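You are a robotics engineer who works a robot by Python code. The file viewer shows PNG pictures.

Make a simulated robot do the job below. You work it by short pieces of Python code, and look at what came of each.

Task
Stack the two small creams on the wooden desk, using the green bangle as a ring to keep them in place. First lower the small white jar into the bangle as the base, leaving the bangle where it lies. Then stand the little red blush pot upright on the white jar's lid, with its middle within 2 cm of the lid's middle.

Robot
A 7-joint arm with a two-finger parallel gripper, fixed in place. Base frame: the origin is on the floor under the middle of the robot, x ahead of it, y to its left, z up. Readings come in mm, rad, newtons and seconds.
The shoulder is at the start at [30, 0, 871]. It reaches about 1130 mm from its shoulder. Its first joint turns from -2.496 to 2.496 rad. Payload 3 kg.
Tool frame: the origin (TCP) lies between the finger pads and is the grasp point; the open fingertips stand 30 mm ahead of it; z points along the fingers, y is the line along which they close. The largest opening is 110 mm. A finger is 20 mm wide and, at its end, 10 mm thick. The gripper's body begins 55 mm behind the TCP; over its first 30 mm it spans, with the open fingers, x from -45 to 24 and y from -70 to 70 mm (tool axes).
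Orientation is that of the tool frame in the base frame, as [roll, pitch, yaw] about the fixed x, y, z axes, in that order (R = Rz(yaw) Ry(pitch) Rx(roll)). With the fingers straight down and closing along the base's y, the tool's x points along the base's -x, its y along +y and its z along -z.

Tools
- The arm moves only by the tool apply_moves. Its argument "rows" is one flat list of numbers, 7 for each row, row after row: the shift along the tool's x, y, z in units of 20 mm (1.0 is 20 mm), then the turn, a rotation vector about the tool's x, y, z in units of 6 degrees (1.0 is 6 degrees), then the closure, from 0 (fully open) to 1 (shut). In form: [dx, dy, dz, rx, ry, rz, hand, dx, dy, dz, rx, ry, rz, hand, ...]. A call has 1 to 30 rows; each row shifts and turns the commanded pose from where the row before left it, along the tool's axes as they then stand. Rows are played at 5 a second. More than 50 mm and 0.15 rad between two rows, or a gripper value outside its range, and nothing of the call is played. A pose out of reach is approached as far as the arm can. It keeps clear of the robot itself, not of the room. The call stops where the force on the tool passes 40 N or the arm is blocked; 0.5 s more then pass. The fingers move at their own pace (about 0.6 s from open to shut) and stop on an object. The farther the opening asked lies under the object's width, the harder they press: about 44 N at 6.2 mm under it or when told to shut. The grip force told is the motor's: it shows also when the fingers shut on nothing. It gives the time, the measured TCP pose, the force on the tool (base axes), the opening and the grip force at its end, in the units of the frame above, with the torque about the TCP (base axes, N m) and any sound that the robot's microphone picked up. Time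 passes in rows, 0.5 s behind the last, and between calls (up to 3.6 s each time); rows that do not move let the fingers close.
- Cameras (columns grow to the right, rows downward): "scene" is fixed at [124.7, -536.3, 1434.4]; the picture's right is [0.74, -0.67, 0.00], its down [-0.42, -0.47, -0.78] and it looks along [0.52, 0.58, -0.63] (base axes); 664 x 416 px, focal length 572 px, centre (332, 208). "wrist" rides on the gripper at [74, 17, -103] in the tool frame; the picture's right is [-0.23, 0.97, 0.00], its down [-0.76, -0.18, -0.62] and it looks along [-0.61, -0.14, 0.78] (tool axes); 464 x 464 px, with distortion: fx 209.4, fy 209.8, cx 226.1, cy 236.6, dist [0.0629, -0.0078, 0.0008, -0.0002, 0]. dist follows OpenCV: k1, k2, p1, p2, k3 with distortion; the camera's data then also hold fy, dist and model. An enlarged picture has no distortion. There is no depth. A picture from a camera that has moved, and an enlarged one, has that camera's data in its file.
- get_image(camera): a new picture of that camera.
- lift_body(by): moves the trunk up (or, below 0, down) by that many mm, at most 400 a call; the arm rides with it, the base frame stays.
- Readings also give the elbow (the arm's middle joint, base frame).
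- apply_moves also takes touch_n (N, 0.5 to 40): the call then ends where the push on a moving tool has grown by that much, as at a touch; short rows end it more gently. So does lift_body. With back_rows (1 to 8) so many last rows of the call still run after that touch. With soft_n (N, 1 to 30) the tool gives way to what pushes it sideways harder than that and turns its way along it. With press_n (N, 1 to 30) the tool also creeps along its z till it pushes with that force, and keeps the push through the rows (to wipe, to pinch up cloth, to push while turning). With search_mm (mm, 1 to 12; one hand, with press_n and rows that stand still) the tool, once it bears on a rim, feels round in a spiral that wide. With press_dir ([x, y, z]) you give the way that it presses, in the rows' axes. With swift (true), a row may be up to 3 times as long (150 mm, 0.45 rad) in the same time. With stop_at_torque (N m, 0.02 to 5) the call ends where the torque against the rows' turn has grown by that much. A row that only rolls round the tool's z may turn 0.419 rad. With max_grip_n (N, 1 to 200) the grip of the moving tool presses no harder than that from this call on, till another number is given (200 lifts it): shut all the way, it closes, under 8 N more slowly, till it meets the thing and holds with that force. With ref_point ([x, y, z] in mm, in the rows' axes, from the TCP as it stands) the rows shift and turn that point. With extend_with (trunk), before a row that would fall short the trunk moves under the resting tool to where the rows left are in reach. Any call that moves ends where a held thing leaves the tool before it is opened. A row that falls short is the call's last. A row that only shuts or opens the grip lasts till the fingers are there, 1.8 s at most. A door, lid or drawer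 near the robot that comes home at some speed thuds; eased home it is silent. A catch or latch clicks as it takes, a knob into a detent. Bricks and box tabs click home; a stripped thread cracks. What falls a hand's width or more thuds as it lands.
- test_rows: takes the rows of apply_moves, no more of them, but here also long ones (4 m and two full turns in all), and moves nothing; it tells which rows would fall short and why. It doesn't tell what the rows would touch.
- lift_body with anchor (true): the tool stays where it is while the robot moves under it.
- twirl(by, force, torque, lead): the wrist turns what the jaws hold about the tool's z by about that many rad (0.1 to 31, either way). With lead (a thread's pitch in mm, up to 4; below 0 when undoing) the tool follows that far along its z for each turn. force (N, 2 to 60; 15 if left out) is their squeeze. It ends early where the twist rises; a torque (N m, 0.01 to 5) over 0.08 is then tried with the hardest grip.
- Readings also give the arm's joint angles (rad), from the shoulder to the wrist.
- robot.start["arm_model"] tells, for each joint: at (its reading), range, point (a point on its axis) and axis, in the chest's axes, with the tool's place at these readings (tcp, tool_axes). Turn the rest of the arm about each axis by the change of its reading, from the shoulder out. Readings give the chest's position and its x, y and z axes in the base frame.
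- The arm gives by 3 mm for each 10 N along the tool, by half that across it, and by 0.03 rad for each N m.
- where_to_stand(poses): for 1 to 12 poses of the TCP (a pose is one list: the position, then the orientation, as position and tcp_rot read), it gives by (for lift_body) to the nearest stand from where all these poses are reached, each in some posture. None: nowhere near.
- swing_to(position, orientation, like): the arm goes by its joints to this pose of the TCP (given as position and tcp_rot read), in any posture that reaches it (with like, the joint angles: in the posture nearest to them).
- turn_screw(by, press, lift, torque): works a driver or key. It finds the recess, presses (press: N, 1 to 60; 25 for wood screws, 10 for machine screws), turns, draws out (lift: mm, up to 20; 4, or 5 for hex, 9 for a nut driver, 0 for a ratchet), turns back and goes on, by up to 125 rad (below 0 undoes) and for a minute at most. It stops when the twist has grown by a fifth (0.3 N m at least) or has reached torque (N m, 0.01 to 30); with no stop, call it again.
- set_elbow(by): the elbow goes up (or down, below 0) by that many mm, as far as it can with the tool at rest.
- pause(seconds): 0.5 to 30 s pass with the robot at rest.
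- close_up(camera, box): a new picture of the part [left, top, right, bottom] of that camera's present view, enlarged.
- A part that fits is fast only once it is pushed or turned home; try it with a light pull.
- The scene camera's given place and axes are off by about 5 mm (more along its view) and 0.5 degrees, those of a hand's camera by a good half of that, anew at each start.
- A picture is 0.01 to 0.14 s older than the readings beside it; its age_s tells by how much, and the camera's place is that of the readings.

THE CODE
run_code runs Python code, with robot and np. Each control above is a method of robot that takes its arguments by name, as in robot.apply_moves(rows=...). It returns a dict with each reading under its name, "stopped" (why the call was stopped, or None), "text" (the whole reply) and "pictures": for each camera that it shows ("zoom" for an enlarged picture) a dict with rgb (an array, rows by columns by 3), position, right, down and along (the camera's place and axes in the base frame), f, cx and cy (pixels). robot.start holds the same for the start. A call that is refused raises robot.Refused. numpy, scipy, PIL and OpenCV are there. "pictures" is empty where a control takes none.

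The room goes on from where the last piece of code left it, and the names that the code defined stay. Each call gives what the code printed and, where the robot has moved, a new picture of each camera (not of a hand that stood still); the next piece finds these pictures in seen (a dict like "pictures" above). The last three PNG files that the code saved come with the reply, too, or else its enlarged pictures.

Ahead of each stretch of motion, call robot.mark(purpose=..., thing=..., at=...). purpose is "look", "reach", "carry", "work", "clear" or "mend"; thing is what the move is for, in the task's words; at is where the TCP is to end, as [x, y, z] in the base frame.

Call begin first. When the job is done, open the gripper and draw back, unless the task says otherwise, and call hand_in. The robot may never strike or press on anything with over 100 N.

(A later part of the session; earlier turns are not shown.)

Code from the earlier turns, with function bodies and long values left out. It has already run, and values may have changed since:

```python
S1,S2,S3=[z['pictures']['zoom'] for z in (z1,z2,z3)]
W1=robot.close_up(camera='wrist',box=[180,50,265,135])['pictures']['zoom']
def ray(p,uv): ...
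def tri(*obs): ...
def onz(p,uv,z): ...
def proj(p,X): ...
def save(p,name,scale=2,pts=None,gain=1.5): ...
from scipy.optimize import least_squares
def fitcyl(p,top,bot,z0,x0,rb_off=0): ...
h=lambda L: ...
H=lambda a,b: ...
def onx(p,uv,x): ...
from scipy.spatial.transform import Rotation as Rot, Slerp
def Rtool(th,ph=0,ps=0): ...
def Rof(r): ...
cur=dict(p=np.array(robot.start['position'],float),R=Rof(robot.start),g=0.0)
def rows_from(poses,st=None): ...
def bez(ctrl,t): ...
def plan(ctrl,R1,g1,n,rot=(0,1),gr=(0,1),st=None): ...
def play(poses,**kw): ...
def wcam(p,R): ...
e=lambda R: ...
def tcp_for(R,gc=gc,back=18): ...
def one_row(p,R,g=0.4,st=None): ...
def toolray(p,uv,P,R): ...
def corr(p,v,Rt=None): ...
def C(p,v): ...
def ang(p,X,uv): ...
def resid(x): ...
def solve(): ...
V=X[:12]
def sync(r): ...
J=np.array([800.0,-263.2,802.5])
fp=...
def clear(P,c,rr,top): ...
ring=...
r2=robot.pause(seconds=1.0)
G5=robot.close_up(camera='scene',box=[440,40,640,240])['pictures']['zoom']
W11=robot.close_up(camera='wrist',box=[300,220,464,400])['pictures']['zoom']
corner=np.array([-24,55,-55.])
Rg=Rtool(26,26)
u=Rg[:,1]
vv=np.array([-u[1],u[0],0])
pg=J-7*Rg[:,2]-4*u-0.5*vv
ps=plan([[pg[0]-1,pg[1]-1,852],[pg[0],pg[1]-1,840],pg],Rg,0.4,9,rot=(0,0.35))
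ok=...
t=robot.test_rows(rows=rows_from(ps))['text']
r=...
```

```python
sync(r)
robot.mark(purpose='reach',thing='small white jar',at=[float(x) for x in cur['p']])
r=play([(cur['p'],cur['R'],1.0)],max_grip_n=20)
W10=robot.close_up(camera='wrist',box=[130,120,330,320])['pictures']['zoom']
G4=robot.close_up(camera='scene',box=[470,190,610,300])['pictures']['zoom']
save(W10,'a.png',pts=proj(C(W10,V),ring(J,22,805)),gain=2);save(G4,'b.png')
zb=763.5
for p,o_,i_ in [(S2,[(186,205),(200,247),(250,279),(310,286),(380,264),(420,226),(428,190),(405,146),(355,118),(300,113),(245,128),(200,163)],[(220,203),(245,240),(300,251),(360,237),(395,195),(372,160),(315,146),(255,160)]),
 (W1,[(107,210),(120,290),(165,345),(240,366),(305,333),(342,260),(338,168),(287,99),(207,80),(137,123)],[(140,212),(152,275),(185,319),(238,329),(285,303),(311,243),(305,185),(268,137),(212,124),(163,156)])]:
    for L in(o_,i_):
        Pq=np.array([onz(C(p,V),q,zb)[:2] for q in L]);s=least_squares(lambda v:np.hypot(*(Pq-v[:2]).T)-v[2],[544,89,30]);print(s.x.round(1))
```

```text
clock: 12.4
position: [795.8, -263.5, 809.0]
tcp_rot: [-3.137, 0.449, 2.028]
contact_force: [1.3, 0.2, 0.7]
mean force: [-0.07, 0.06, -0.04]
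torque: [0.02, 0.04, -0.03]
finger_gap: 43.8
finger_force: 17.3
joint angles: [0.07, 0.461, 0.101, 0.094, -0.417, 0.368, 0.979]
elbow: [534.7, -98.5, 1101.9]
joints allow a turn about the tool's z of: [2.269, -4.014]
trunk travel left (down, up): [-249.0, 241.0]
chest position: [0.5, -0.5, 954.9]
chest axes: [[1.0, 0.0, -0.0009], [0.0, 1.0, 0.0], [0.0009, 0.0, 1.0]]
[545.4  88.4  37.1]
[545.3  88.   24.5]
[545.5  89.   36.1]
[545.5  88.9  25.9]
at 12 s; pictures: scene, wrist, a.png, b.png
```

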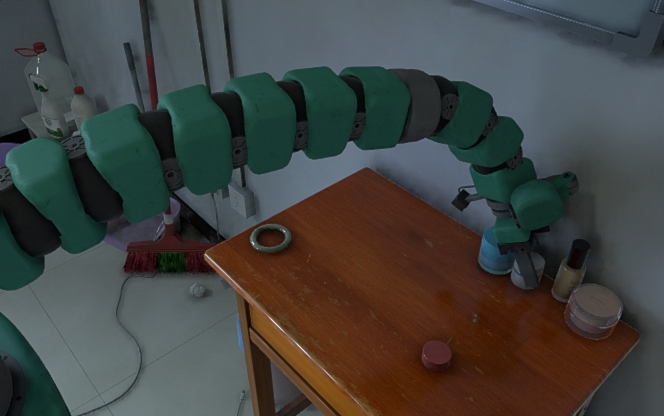

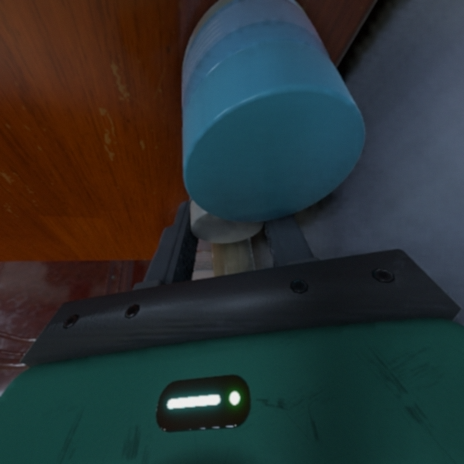

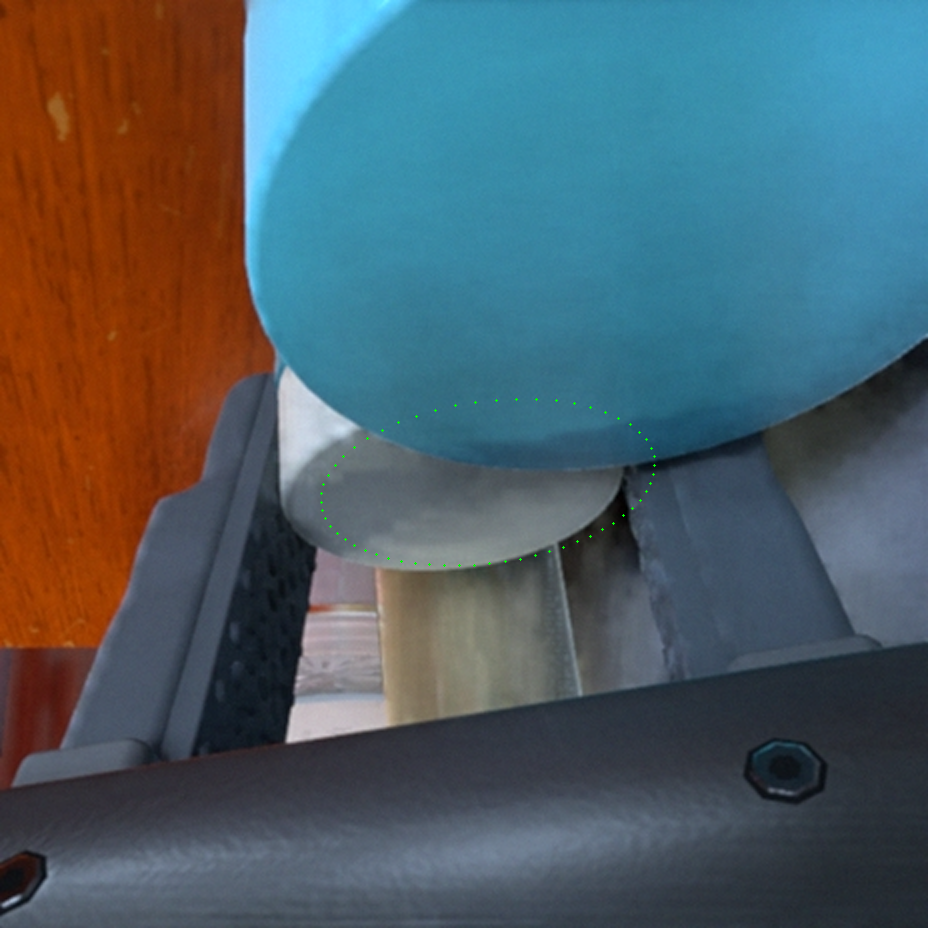

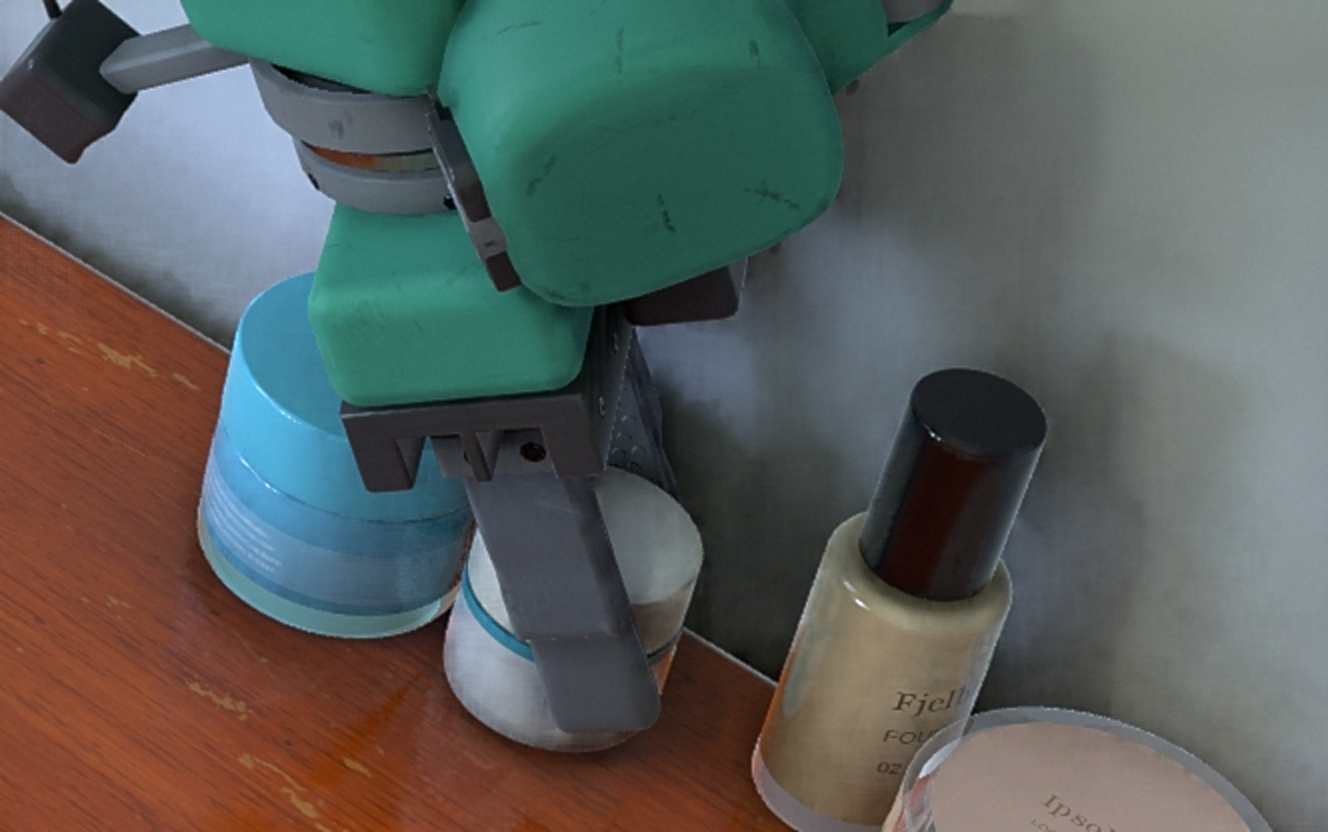

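```python
pG,RG=np.array(r['position']),Rof(r)
Jb=np.array([J[0],J[1],758.7]);jt=RG.T@(Jb-pG);jt[1]=0;print('jar base in tool',jt)
B=np.array([545.5,88.7,758.7])
Rp=Rot.from_euler('z',29,degrees=True).as_matrix()@cur['R']
pp=B-Rp@jt;above=pp+[0,0,24]
c0=cur['p']
ps=plan([c0+[-22,-10,65],c0+[-130,-10,110],above+[25,-50,65],above],Rp,1.0,20,rot=(0.2,0.9))
jp=np.vstack([ring((0,0),22,z) for z in (0,15,30,46)])@RG+jt
ok=True
for q,Q,g in ps[:9]:
    P=q+jp@Q.T;cl=(clear(P,(796.1,-208.6),29.7,816.5),clear(P,(816,-323),18,868));print(q.round(1),cl,(q+Q@corner)[0].round(1));ok&=min(cl)>3
t=robot.test_rows(rows=rows_from(ps)+one_row(pp,Rp,1.0,st=dict(p=above,R=Rp)))['text'];print(t)
if ok and t.startswith('every'):
    robot.mark(purpose='carry',thing='small white jar',at=[float(x) for x in pp])
    r=play(ps);print(above,e(Rp))
    W12=robot.close_up(camera='wrist',box=[140,80,310,250])['pictures']['zoom']
    G6=robot.close_up(camera='scene',box=[220,180,320,265])['pictures']['zoom']
    pn,Rn=np.array(r['position']),Rof(r)
    ov=np.vstack([pn+jp[:60]@Rn.T,pn+jp[-60:]@Rn.T,ring(B,31,763.7)])
    save(W12,'a.png',pts=proj(C(W12,V),ov),gain=2);save(G6,'b.png',pts=proj(C(G6,V),ov))
```

```text
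jar base in tool [20.4056882   0.         45.98387784]
[ 794.9 -263.9  812.3] (np.float64(5.1), np.float64(21.1)) 843.4
[ 790.5 -265.1  821.6] (np.float64(6.5), np.float64(21.6)) 839.0
[ 781.4 -265.6  835. ] (np.float64(8.6), np.float64(25.4)) 829.9
[ 766.6 -262.8  850.2] (np.float64(11.1), np.float64(36.3)) 815.1
[ 747.  -253.7  864.4] (np.float64(15.5), np.float64(56.3)) 795.4
[ 724.9 -237.4  875.7] (np.float64(26.6), np.float64(83.4)) 773.1
[ 702.6 -215.1  883.7] (np.float64(44.8), np.float64(115.0)) 749.4
[ 680.9 -188.2  888.6] (np.float64(67.9), np.float64(149.2)) 726.2
[ 660.5 -158.2  891. ] (np.float64(94.8), np.float64(184.9)) 704.1
every row is in reach
clock: 16.6
position: [543.9, 89.9, 832.6]
tcp_rot: [3.141, 0.449, 2.529]
contact_force: [-0.2, 0.0, -1.0]
torque: [0.02, 0.0, -0.02]
finger_gap: 43.8
finger_force: 17.4
joint angles: [-0.278, 0.19, -0.187, 0.525, -0.379, 0.086, 1.487]
elbow: [342.5, 166.2, 1254.3]
joints allow a turn about the tool's z of: [2.618, -5.061]
trunk travel left (down, up): [-249.0, 241.0]
chest position: [0.2, -0.4, 954.9]
chest axes: [[1.0, 0.0, -0.0005], [0.0, 1.0, -0.0002], [0.0005, 0.0002, 1.0]]
[544.16752172  89.72156031 832.98011583] [np.float64(-3.1399999999999997), np.float64(0.45100000000000007), np.float64(2.5311454830783555)]
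at 17 s; pictures: scene, wrist, a.png, b.png
```

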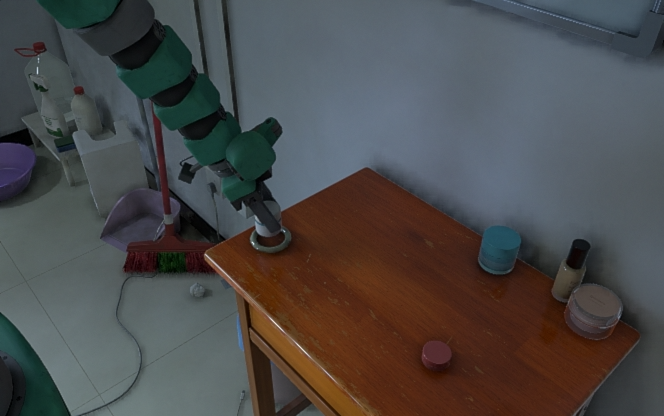

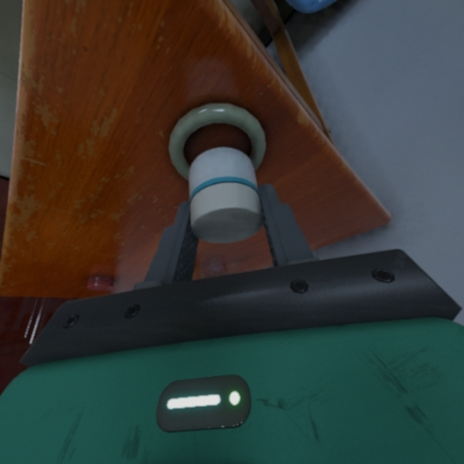

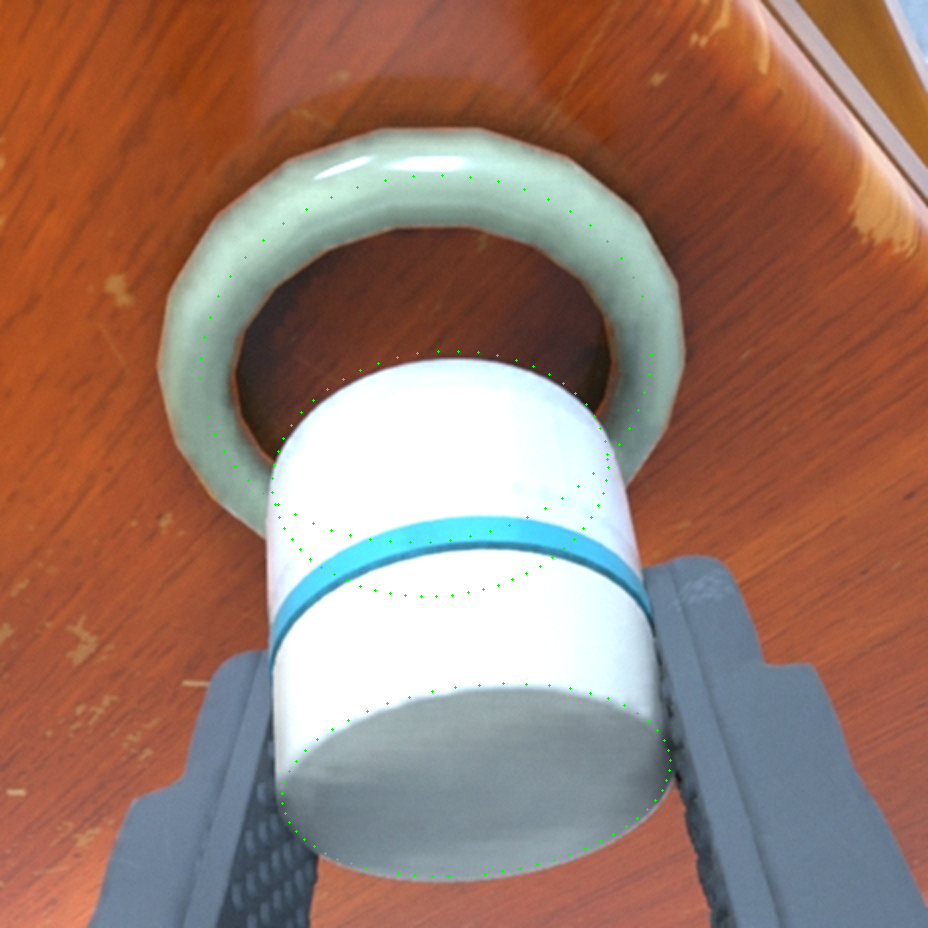

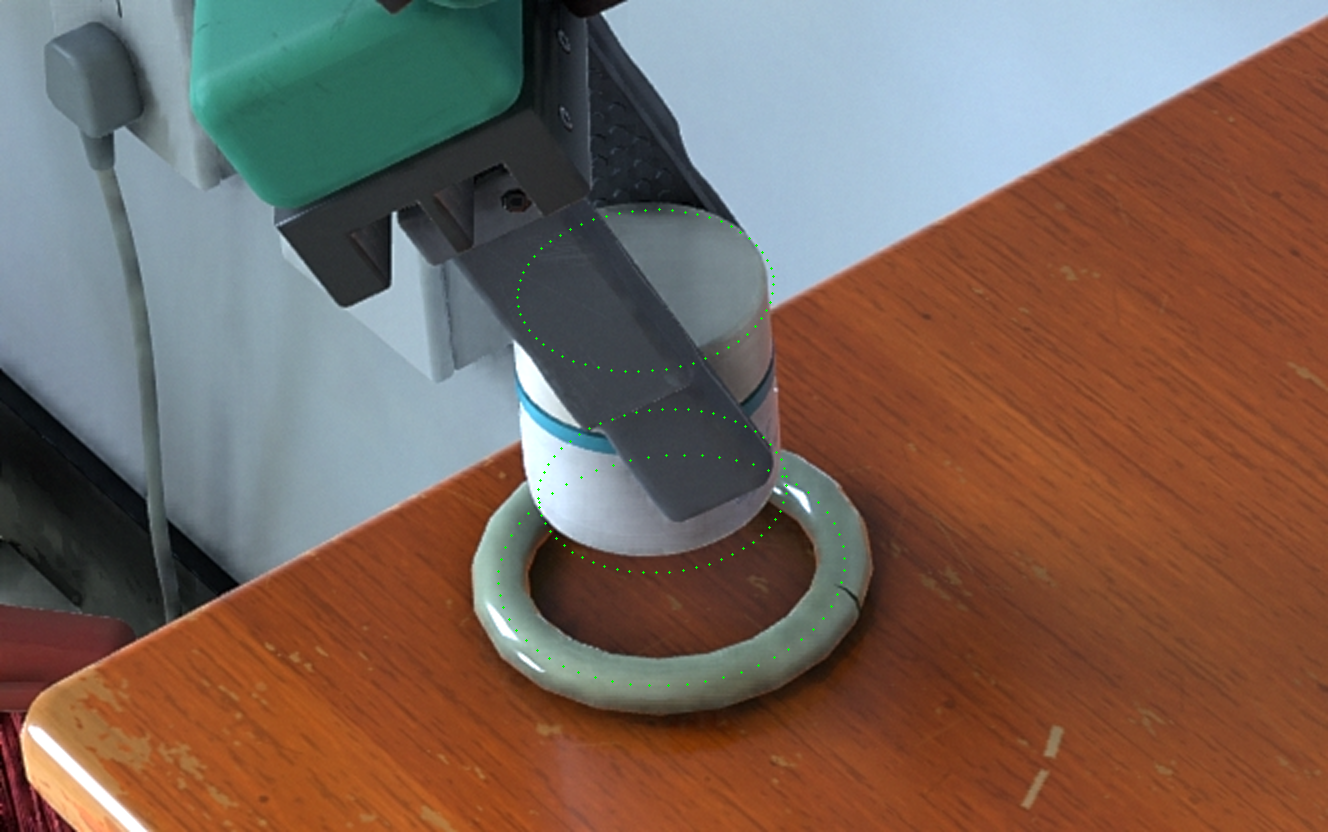

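```python
u=Rp[:,1];vv=np.array([-u[1],u[0],0])
pp2=pp-0.6*u-0.9*vv
robot.mark(purpose='carry',thing='small white jar',at=[float(x) for x in pp2])
ps=[(pp2+[0,0,dz],Rp,1.0) for dz in (20,15,10.5,7,4.5,2.5,1,0,-1,-2,-3,-4)]
r=play(ps,touch_n=3)
W12=robot.close_up(camera='wrist',box=[140,90,310,260])['pictures']['zoom']
G6=robot.close_up(camera='scene',box=[220,180,320,265])['pictures']['zoom']
ov=ring(B,31,763.7)
save(W12,'a.png',pts=proj(C(W12,V),ov),gain=1.5);save(G6,'b.png',pts=proj(C(G6,V),ov))
```

```text
clock: 19.2
position: [542.0, 88.5, 808.3]
tcp_rot: [3.139, 0.449, 2.529]
contact_force: [-0.3, -0.8, -0.8]
torque: [-0.01, -0.02, 0.01]
finger_gap: 43.8
finger_force: 16.9
joint angles: [-0.262, 0.208, -0.216, 0.527, -0.353, 0.063, 1.51]
elbow: [350.0, 176.3, 1229.7]
joints allow a turn about the tool's z of: [2.618, -5.236]
trunk travel left (down, up): [-249.0, 241.0]
chest position: [0.2, -0.5, 954.9]
chest axes: [[1.0, 0.0, -0.0006], [0.0, 1.0, 0.0], [0.0006, 0.0, 1.0]]
stopped in row 11: the force on the tool changed by as much as was asked; the commanded pose now lies on the row's line, as far along as the tool got
at 19 s; pictures: scene, wrist, a.png, b.png
```

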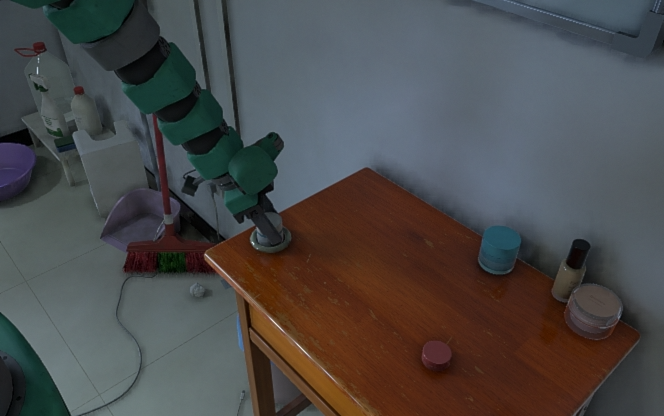

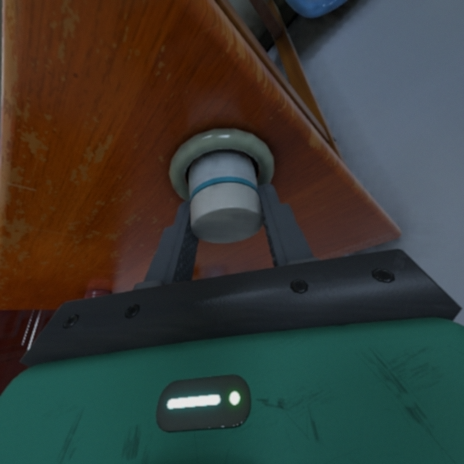

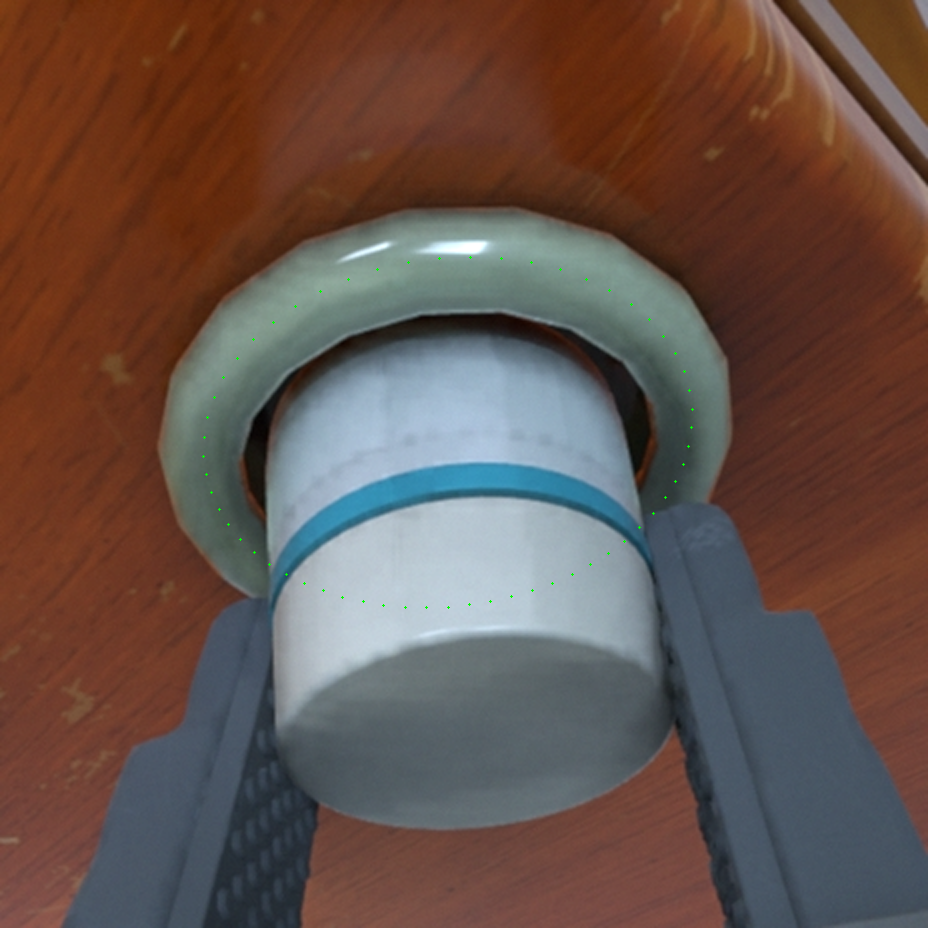

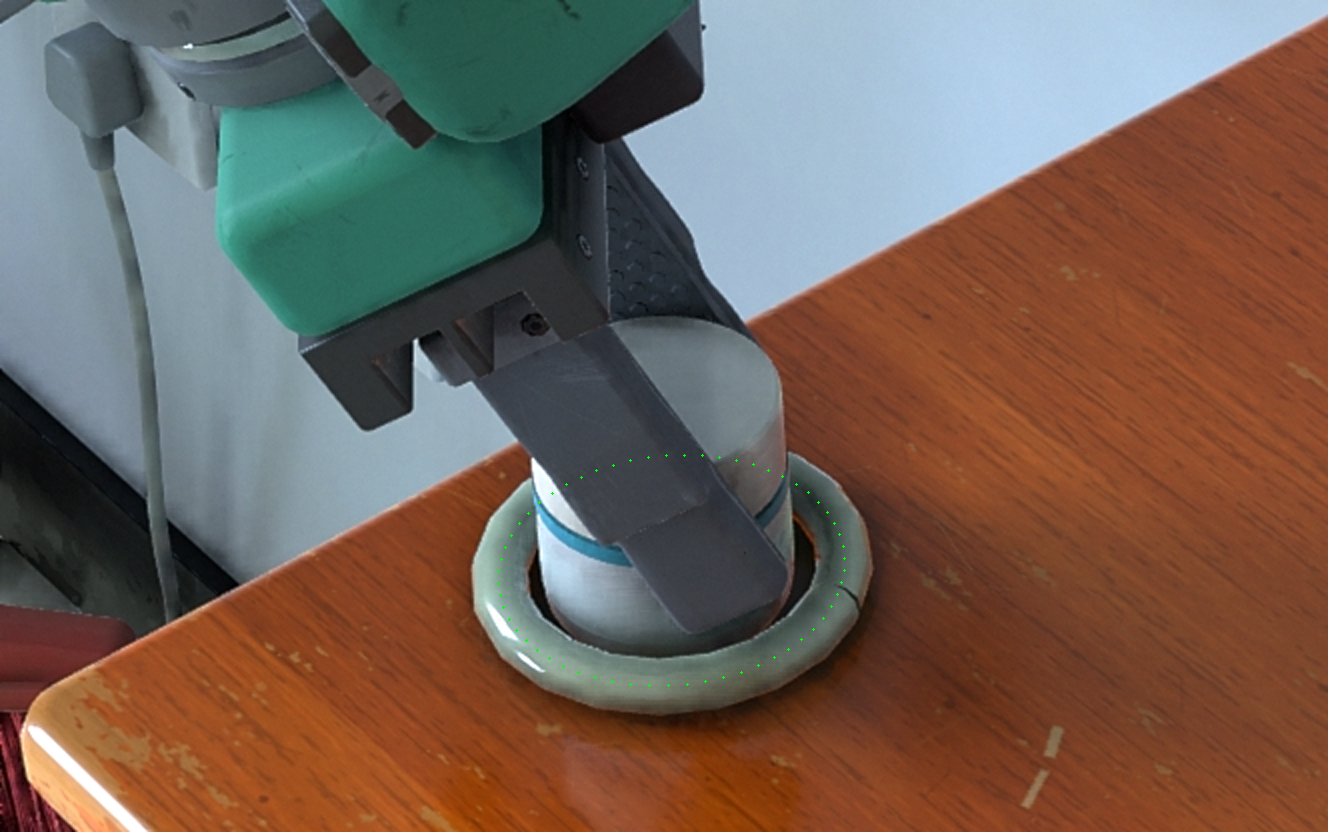

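```python
sync(r);pJ,RJ=cur['p'].copy(),cur['R'].copy()
c0=cur['p'];Rv=Rtool(50,0)
Pp=np.array([568.2,-269.9,792.5]);pre=Pp+[0,0,40]
st=dict(p=c0,R=cur['R'],g=0.4)
ps=plan([c0+[0,0,125],c0+[0,-25,135],pre+[0,40,110],pre],Rv,0.4,19,rot=(0.15,0.85),st=st)
ok=True
for q,Q,g in ps[:8]:
    cl=clear(q+fp@Q.T,(544,88),22,805);print(q.round(1),cl);ok&=cl>5
op=[(c0,cur['R'],0.4)]
t=robot.test_rows(rows=rows_from(op+ps)+one_row(Pp,Rv,0.4,st=dict(p=pre,R=Rv)))['text'];print(t)
if ok and t.startswith('every'):
    robot.mark(purpose='clear',thing='small white jar',at=[float(x) for x in c0])
    r=play(op)
    if r['finger_gap']>60:
        robot.mark(purpose='reach',thing='little red blush pot',at=[float(x) for x in Pp])
        r=play(ps)
        W13=robot.close_up(camera='wrist',box=[140,70,300,230])['pictures']['zoom']
        G7=robot.close_up(camera='scene',box=[390,300,490,385])['pictures']['zoom']
        G8=robot.close_up(camera='scene',box=[230,190,320,260])['pictures']['zoom']
        ov=ring(Pp,20,777.5)
        save(W13,'a.png',pts=proj(C(W13,V),ov));save(G7,'b.png',pts=proj(C(G7,V),ov));save(G8,'c.png',pts=proj(C(G8,V),np.vstack([ring(B,31,763.7),ring(B,22,805)])))
```

```text
[542.   88.5 812. ] 10.3
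[542.   88.3 822.7] 10.2
[542.   87.5 839.5] 10.2
[542.2  84.3 861.4] 26.2
[542.8  74.6 886. ] 49.7
[544.3  53.1 907. ] 70.6
[546.6  22.5 919.2] 85.3
[549.3 -12.1 924.6] 101.4
every row is in reach
clock: 19.9
position: [542.3, 88.6, 808.0]
tcp_rot: [3.139, 0.449, 2.529]
contact_force: [0.3, -0.1, -0.6]
mean force: [-0.12, -0.18, -0.26]
torque: [-0.01, 0.01, -0.03]
finger_gap: 66.0
finger_force: 0.1
joint angles: [-0.262, 0.208, -0.216, 0.527, -0.353, 0.063, 1.51]
elbow: [351.5, 174.3, 1231.6]
joints allow a turn about the tool's z of: [2.618, -5.236]
trunk travel left (down, up): [-249.0, 241.0]
chest position: [0.2, -0.5, 955.0]
chest axes: [[1.0, 0.0, -0.0005], [0.0, 1.0, 0.0], [0.0005, 0.0, 1.0]]
clock: 24.1
position: [568.8, -269.7, 833.4]
tcp_rot: [-3.138, 0.004, 2.442]
contact_force: [0.5, 0.9, -0.6]
torque: [0.0, 0.0, -0.01]
finger_gap: 66.0
finger_force: 0.1
joint angles: [-0.007, 0.267, 0.41, 0.291, -0.623, 0.358, 0.374]
elbow: [390.1, -204.9, 1215.2]
joints allow a turn about the tool's z of: [2.618, -3.316]
trunk travel left (down, up): [-249.0, 241.0]
chest position: [1.1, 0.9, 953.7]
chest axes: [[1.0, 0.0, -0.0007], [0.0, 1.0, 0.0], [0.0007, 0.0, 1.0]]
at 24 s; pictures: scene, wrist, a.png, b.png, c.png
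```

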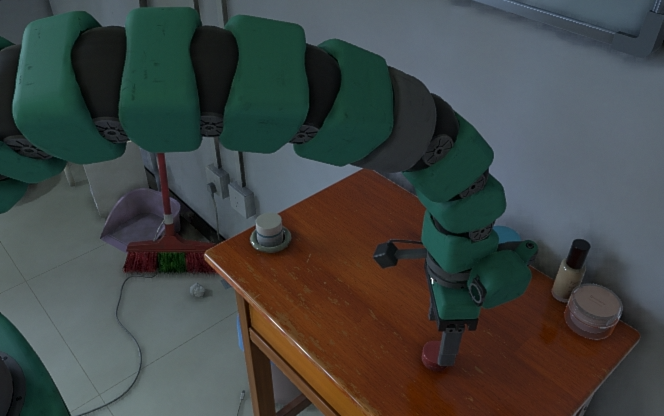

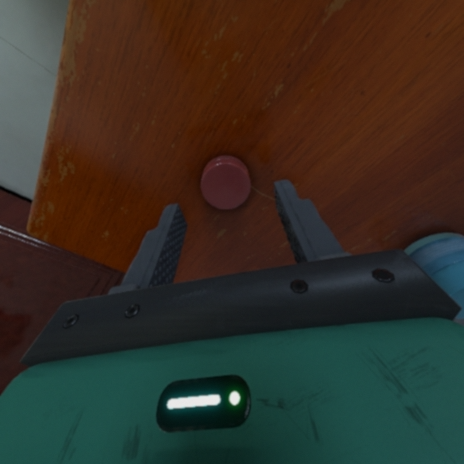

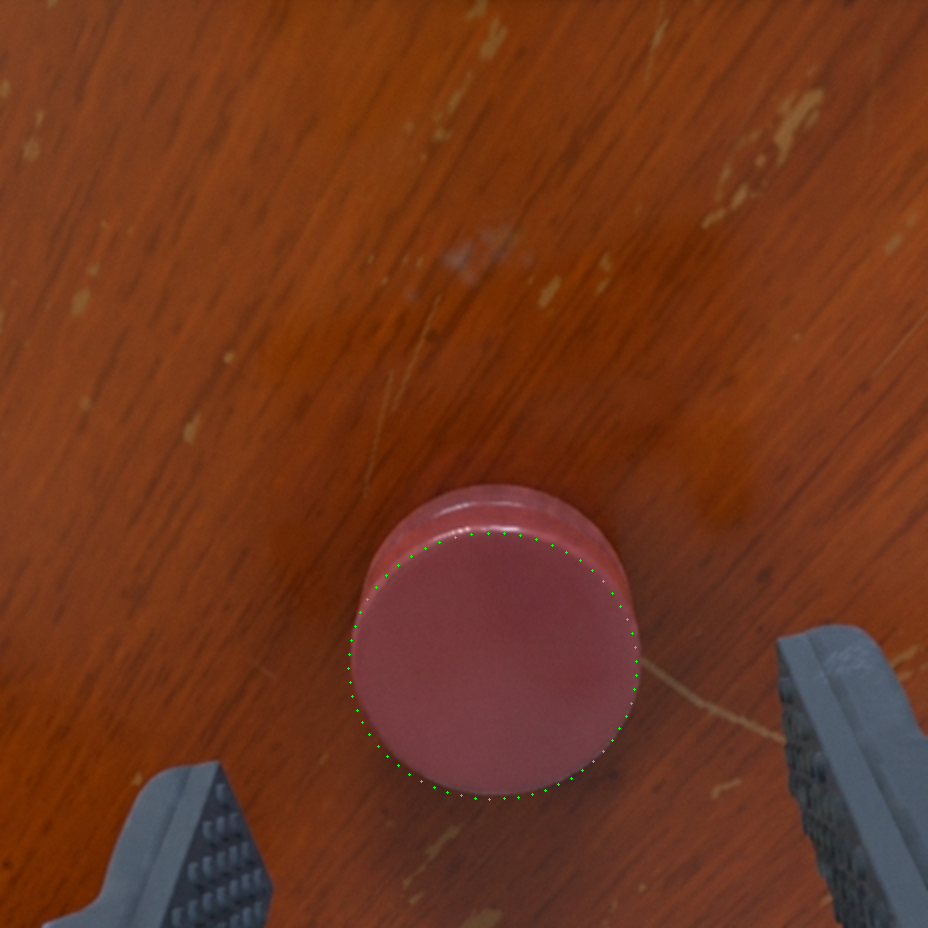

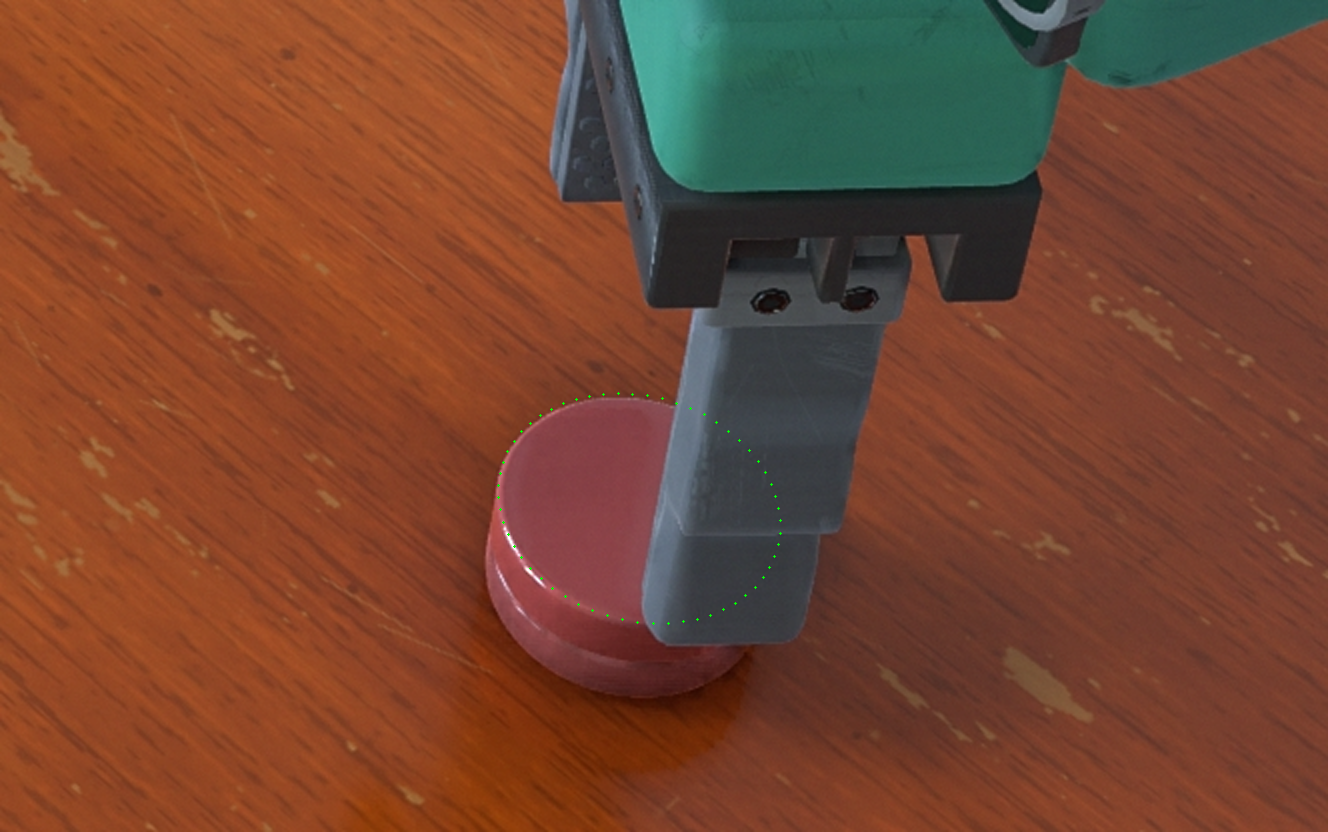

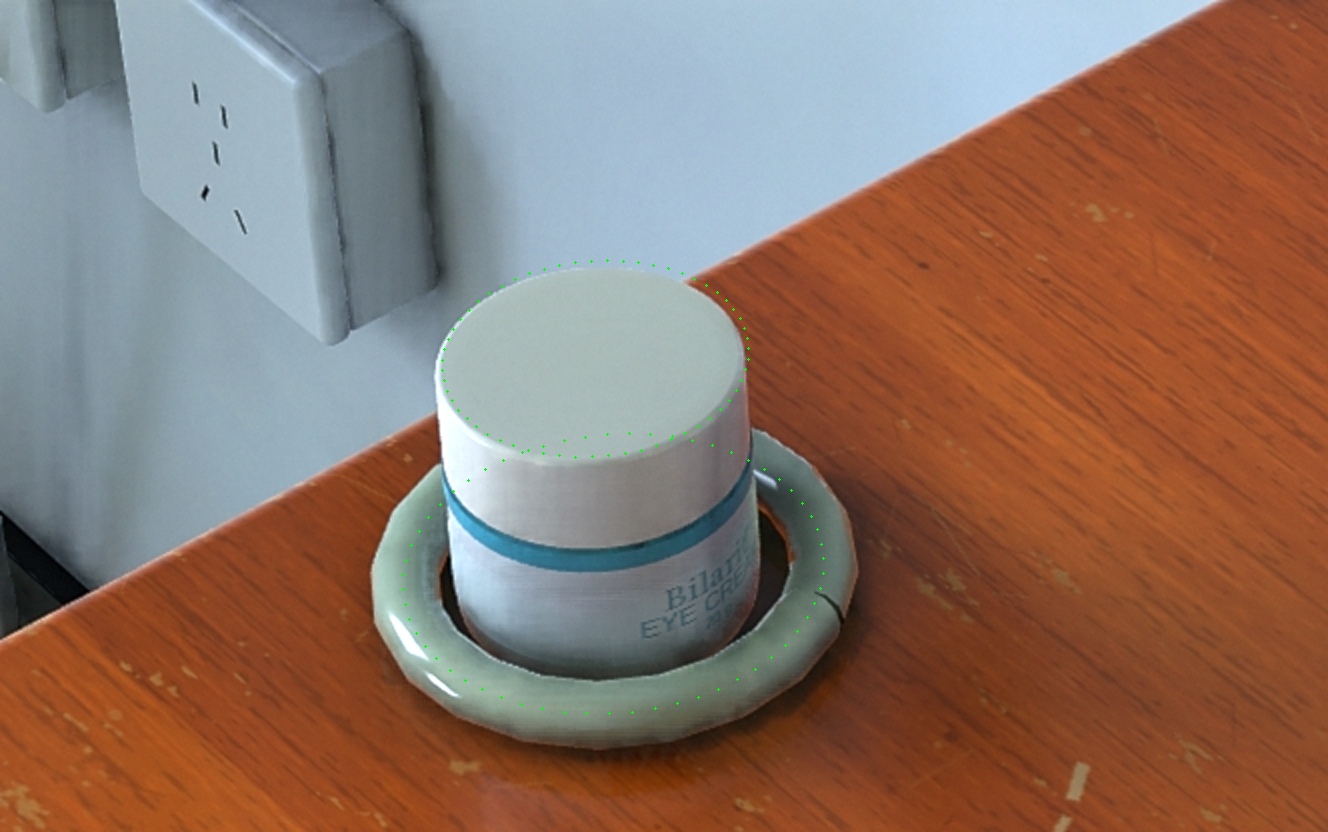

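```python
Pp=np.array([568.2,-269.4,793.0])
robot.mark(purpose='reach',thing='little red blush pot',at=[float(x) for x in Pp])
ps=plan([Pp],Rv,0.48,6)
r=play(ps+[(Pp,Rv,1.0)],max_grip_n=15)
W13=robot.close_up(camera='wrist',box=[150,130,310,290])['pictures']['zoom']
G7=robot.close_up(camera='scene',box=[390,300,490,385])['pictures']['zoom']
ov=ring(Pp,20,777.5)
save(W13,'a.png',pts=proj(C(W13,V),ov));save(G7,'b.png',pts=proj(C(G7,V),ov))
```

```text
clock: 27.3
position: [569.1, -270.2, 795.9]
tcp_rot: [-3.135, -0.001, 2.446]
contact_force: [0.2, 0.7, 0.4]
torque: [0.03, -0.03, 0.01]
finger_gap: 38.9
finger_force: 12.9
joint angles: [-0.007, 0.291, 0.417, 0.295, -0.607, 0.333, 0.363]
elbow: [400.8, -206.5, 1188.8]
joints allow a turn about the tool's z of: [2.618, -3.316]
trunk travel left (down, up): [-249.0, 241.0]
chest position: [1.1, 0.9, 953.7]
chest axes: [[1.0, 0.0, -0.0006], [0.0, 1.0, 0.0], [0.0006, 0.0, 1.0]]
at 27 s; pictures: scene, wrist, a.png, b.png
```

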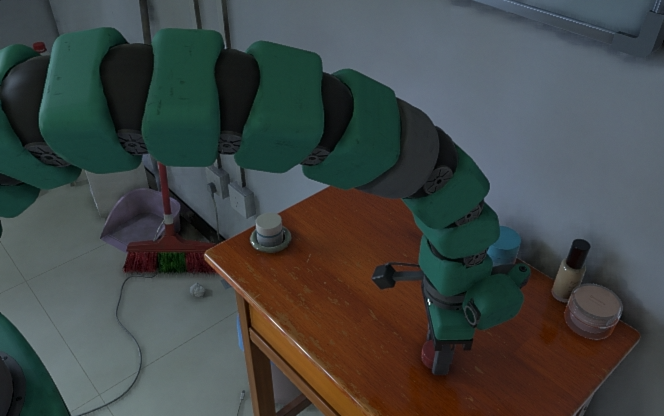

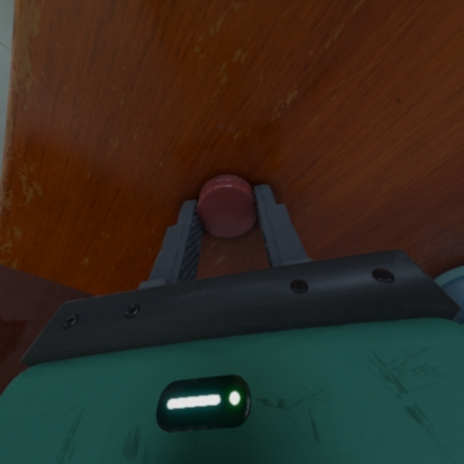

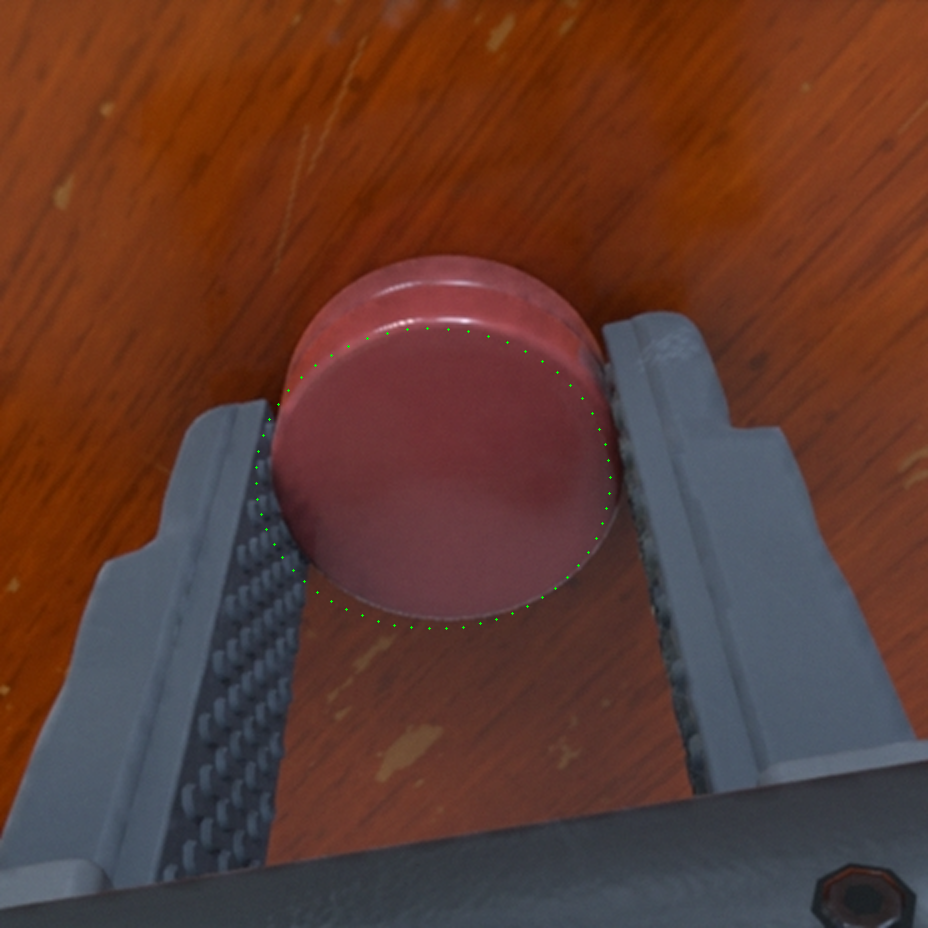

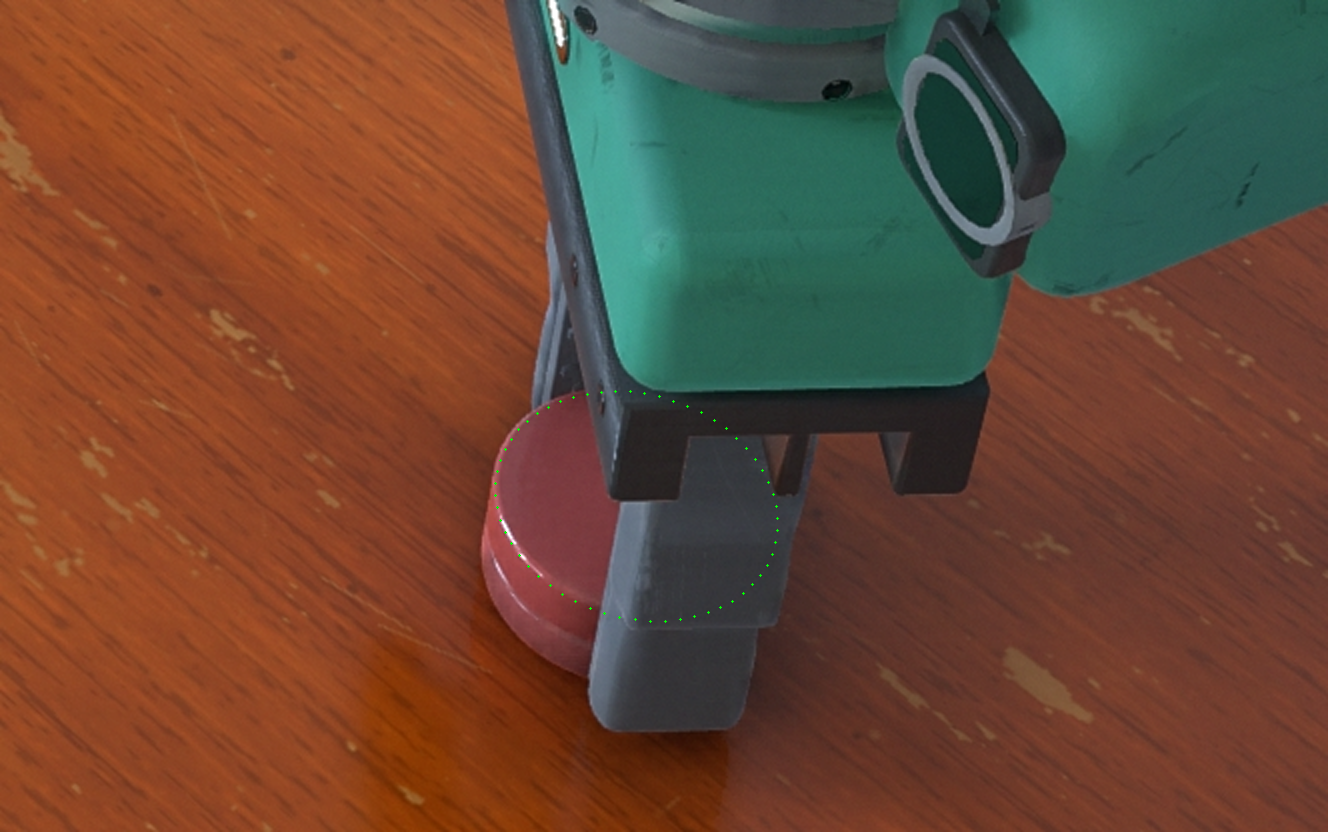

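```python
pP,RP=np.array(r['position']),Rof(r)
pt=RP.T@(np.array([568.4,-267.8,758.5])-pP);pt[1]=0;print(pt)
L=np.array([544.4,88.0,804.6]);Rq=Rtool(62,0)
pl=L-Rq@pt;above=pl+[0,0,17]
c0=cur['p']
ps=plan([c0+[0,5,95],above+[0,-40,65],above],Rq,1.0,16,rot=(0.1,0.9))
t=robot.test_rows(rows=rows_from(ps)+one_row(pl,Rq,1.0,st=dict(p=above,R=Rq)))['text'];print(t)
if t.startswith('every'):
    robot.mark(purpose='carry',thing='little red blush pot',at=[float(x) for x in pl])
    r=play(ps);print(above,e(Rq))
    W14=robot.close_up(camera='wrist',box=[150,110,310,270])['pictures']['zoom']
    G8=robot.close_up(camera='scene',box=[225,175,320,260])['pictures']['zoom']
    pn,Rn=np.array(r['position']),Rof(r);pc=pn+Rn@pt;print(pc)
    ov=np.vstack([ring(L,22,L[2]),ring(pc,20,pc[2]+19)])
    save(W14,'a.png',pts=proj(C(W14,V),ov));save(G8,'b.png',pts=proj(C(G8,V),ov))
```

```text
[ 2.03798804  0.         37.39205492]
every row is in reach
clock: 31.0
position: [547.8, 87.2, 858.3]
tcp_rot: [-3.135, 0.001, 2.656]
contact_force: [-0.4, 0.1, -0.3]
torque: [-0.03, -0.02, 0.01]
finger_gap: 38.9
finger_force: 12.6
joint angles: [-0.353, 0.204, 0.225, 0.422, -0.497, 0.286, 0.913]
elbow: [401.6, 24.8, 1273.8]
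joints allow a turn about the tool's z of: [2.618, -4.014]
trunk travel left (down, up): [-249.0, 241.0]
chest position: [0.4, 1.0, 954.5]
chest axes: [[1.0, 0.0, -0.0006], [0.0, 1.0, 0.0], [0.0006, 0.0, 1.0]]
[546.19943663  87.04322257 858.99205492] [np.float64(3.141592653589793), np.float64(0.0), np.float64(2.652900463031381)]
[545.91562135  87.91572921 820.90673837]
at 31 s; pictures: scene, wrist, a.png, b.png
```

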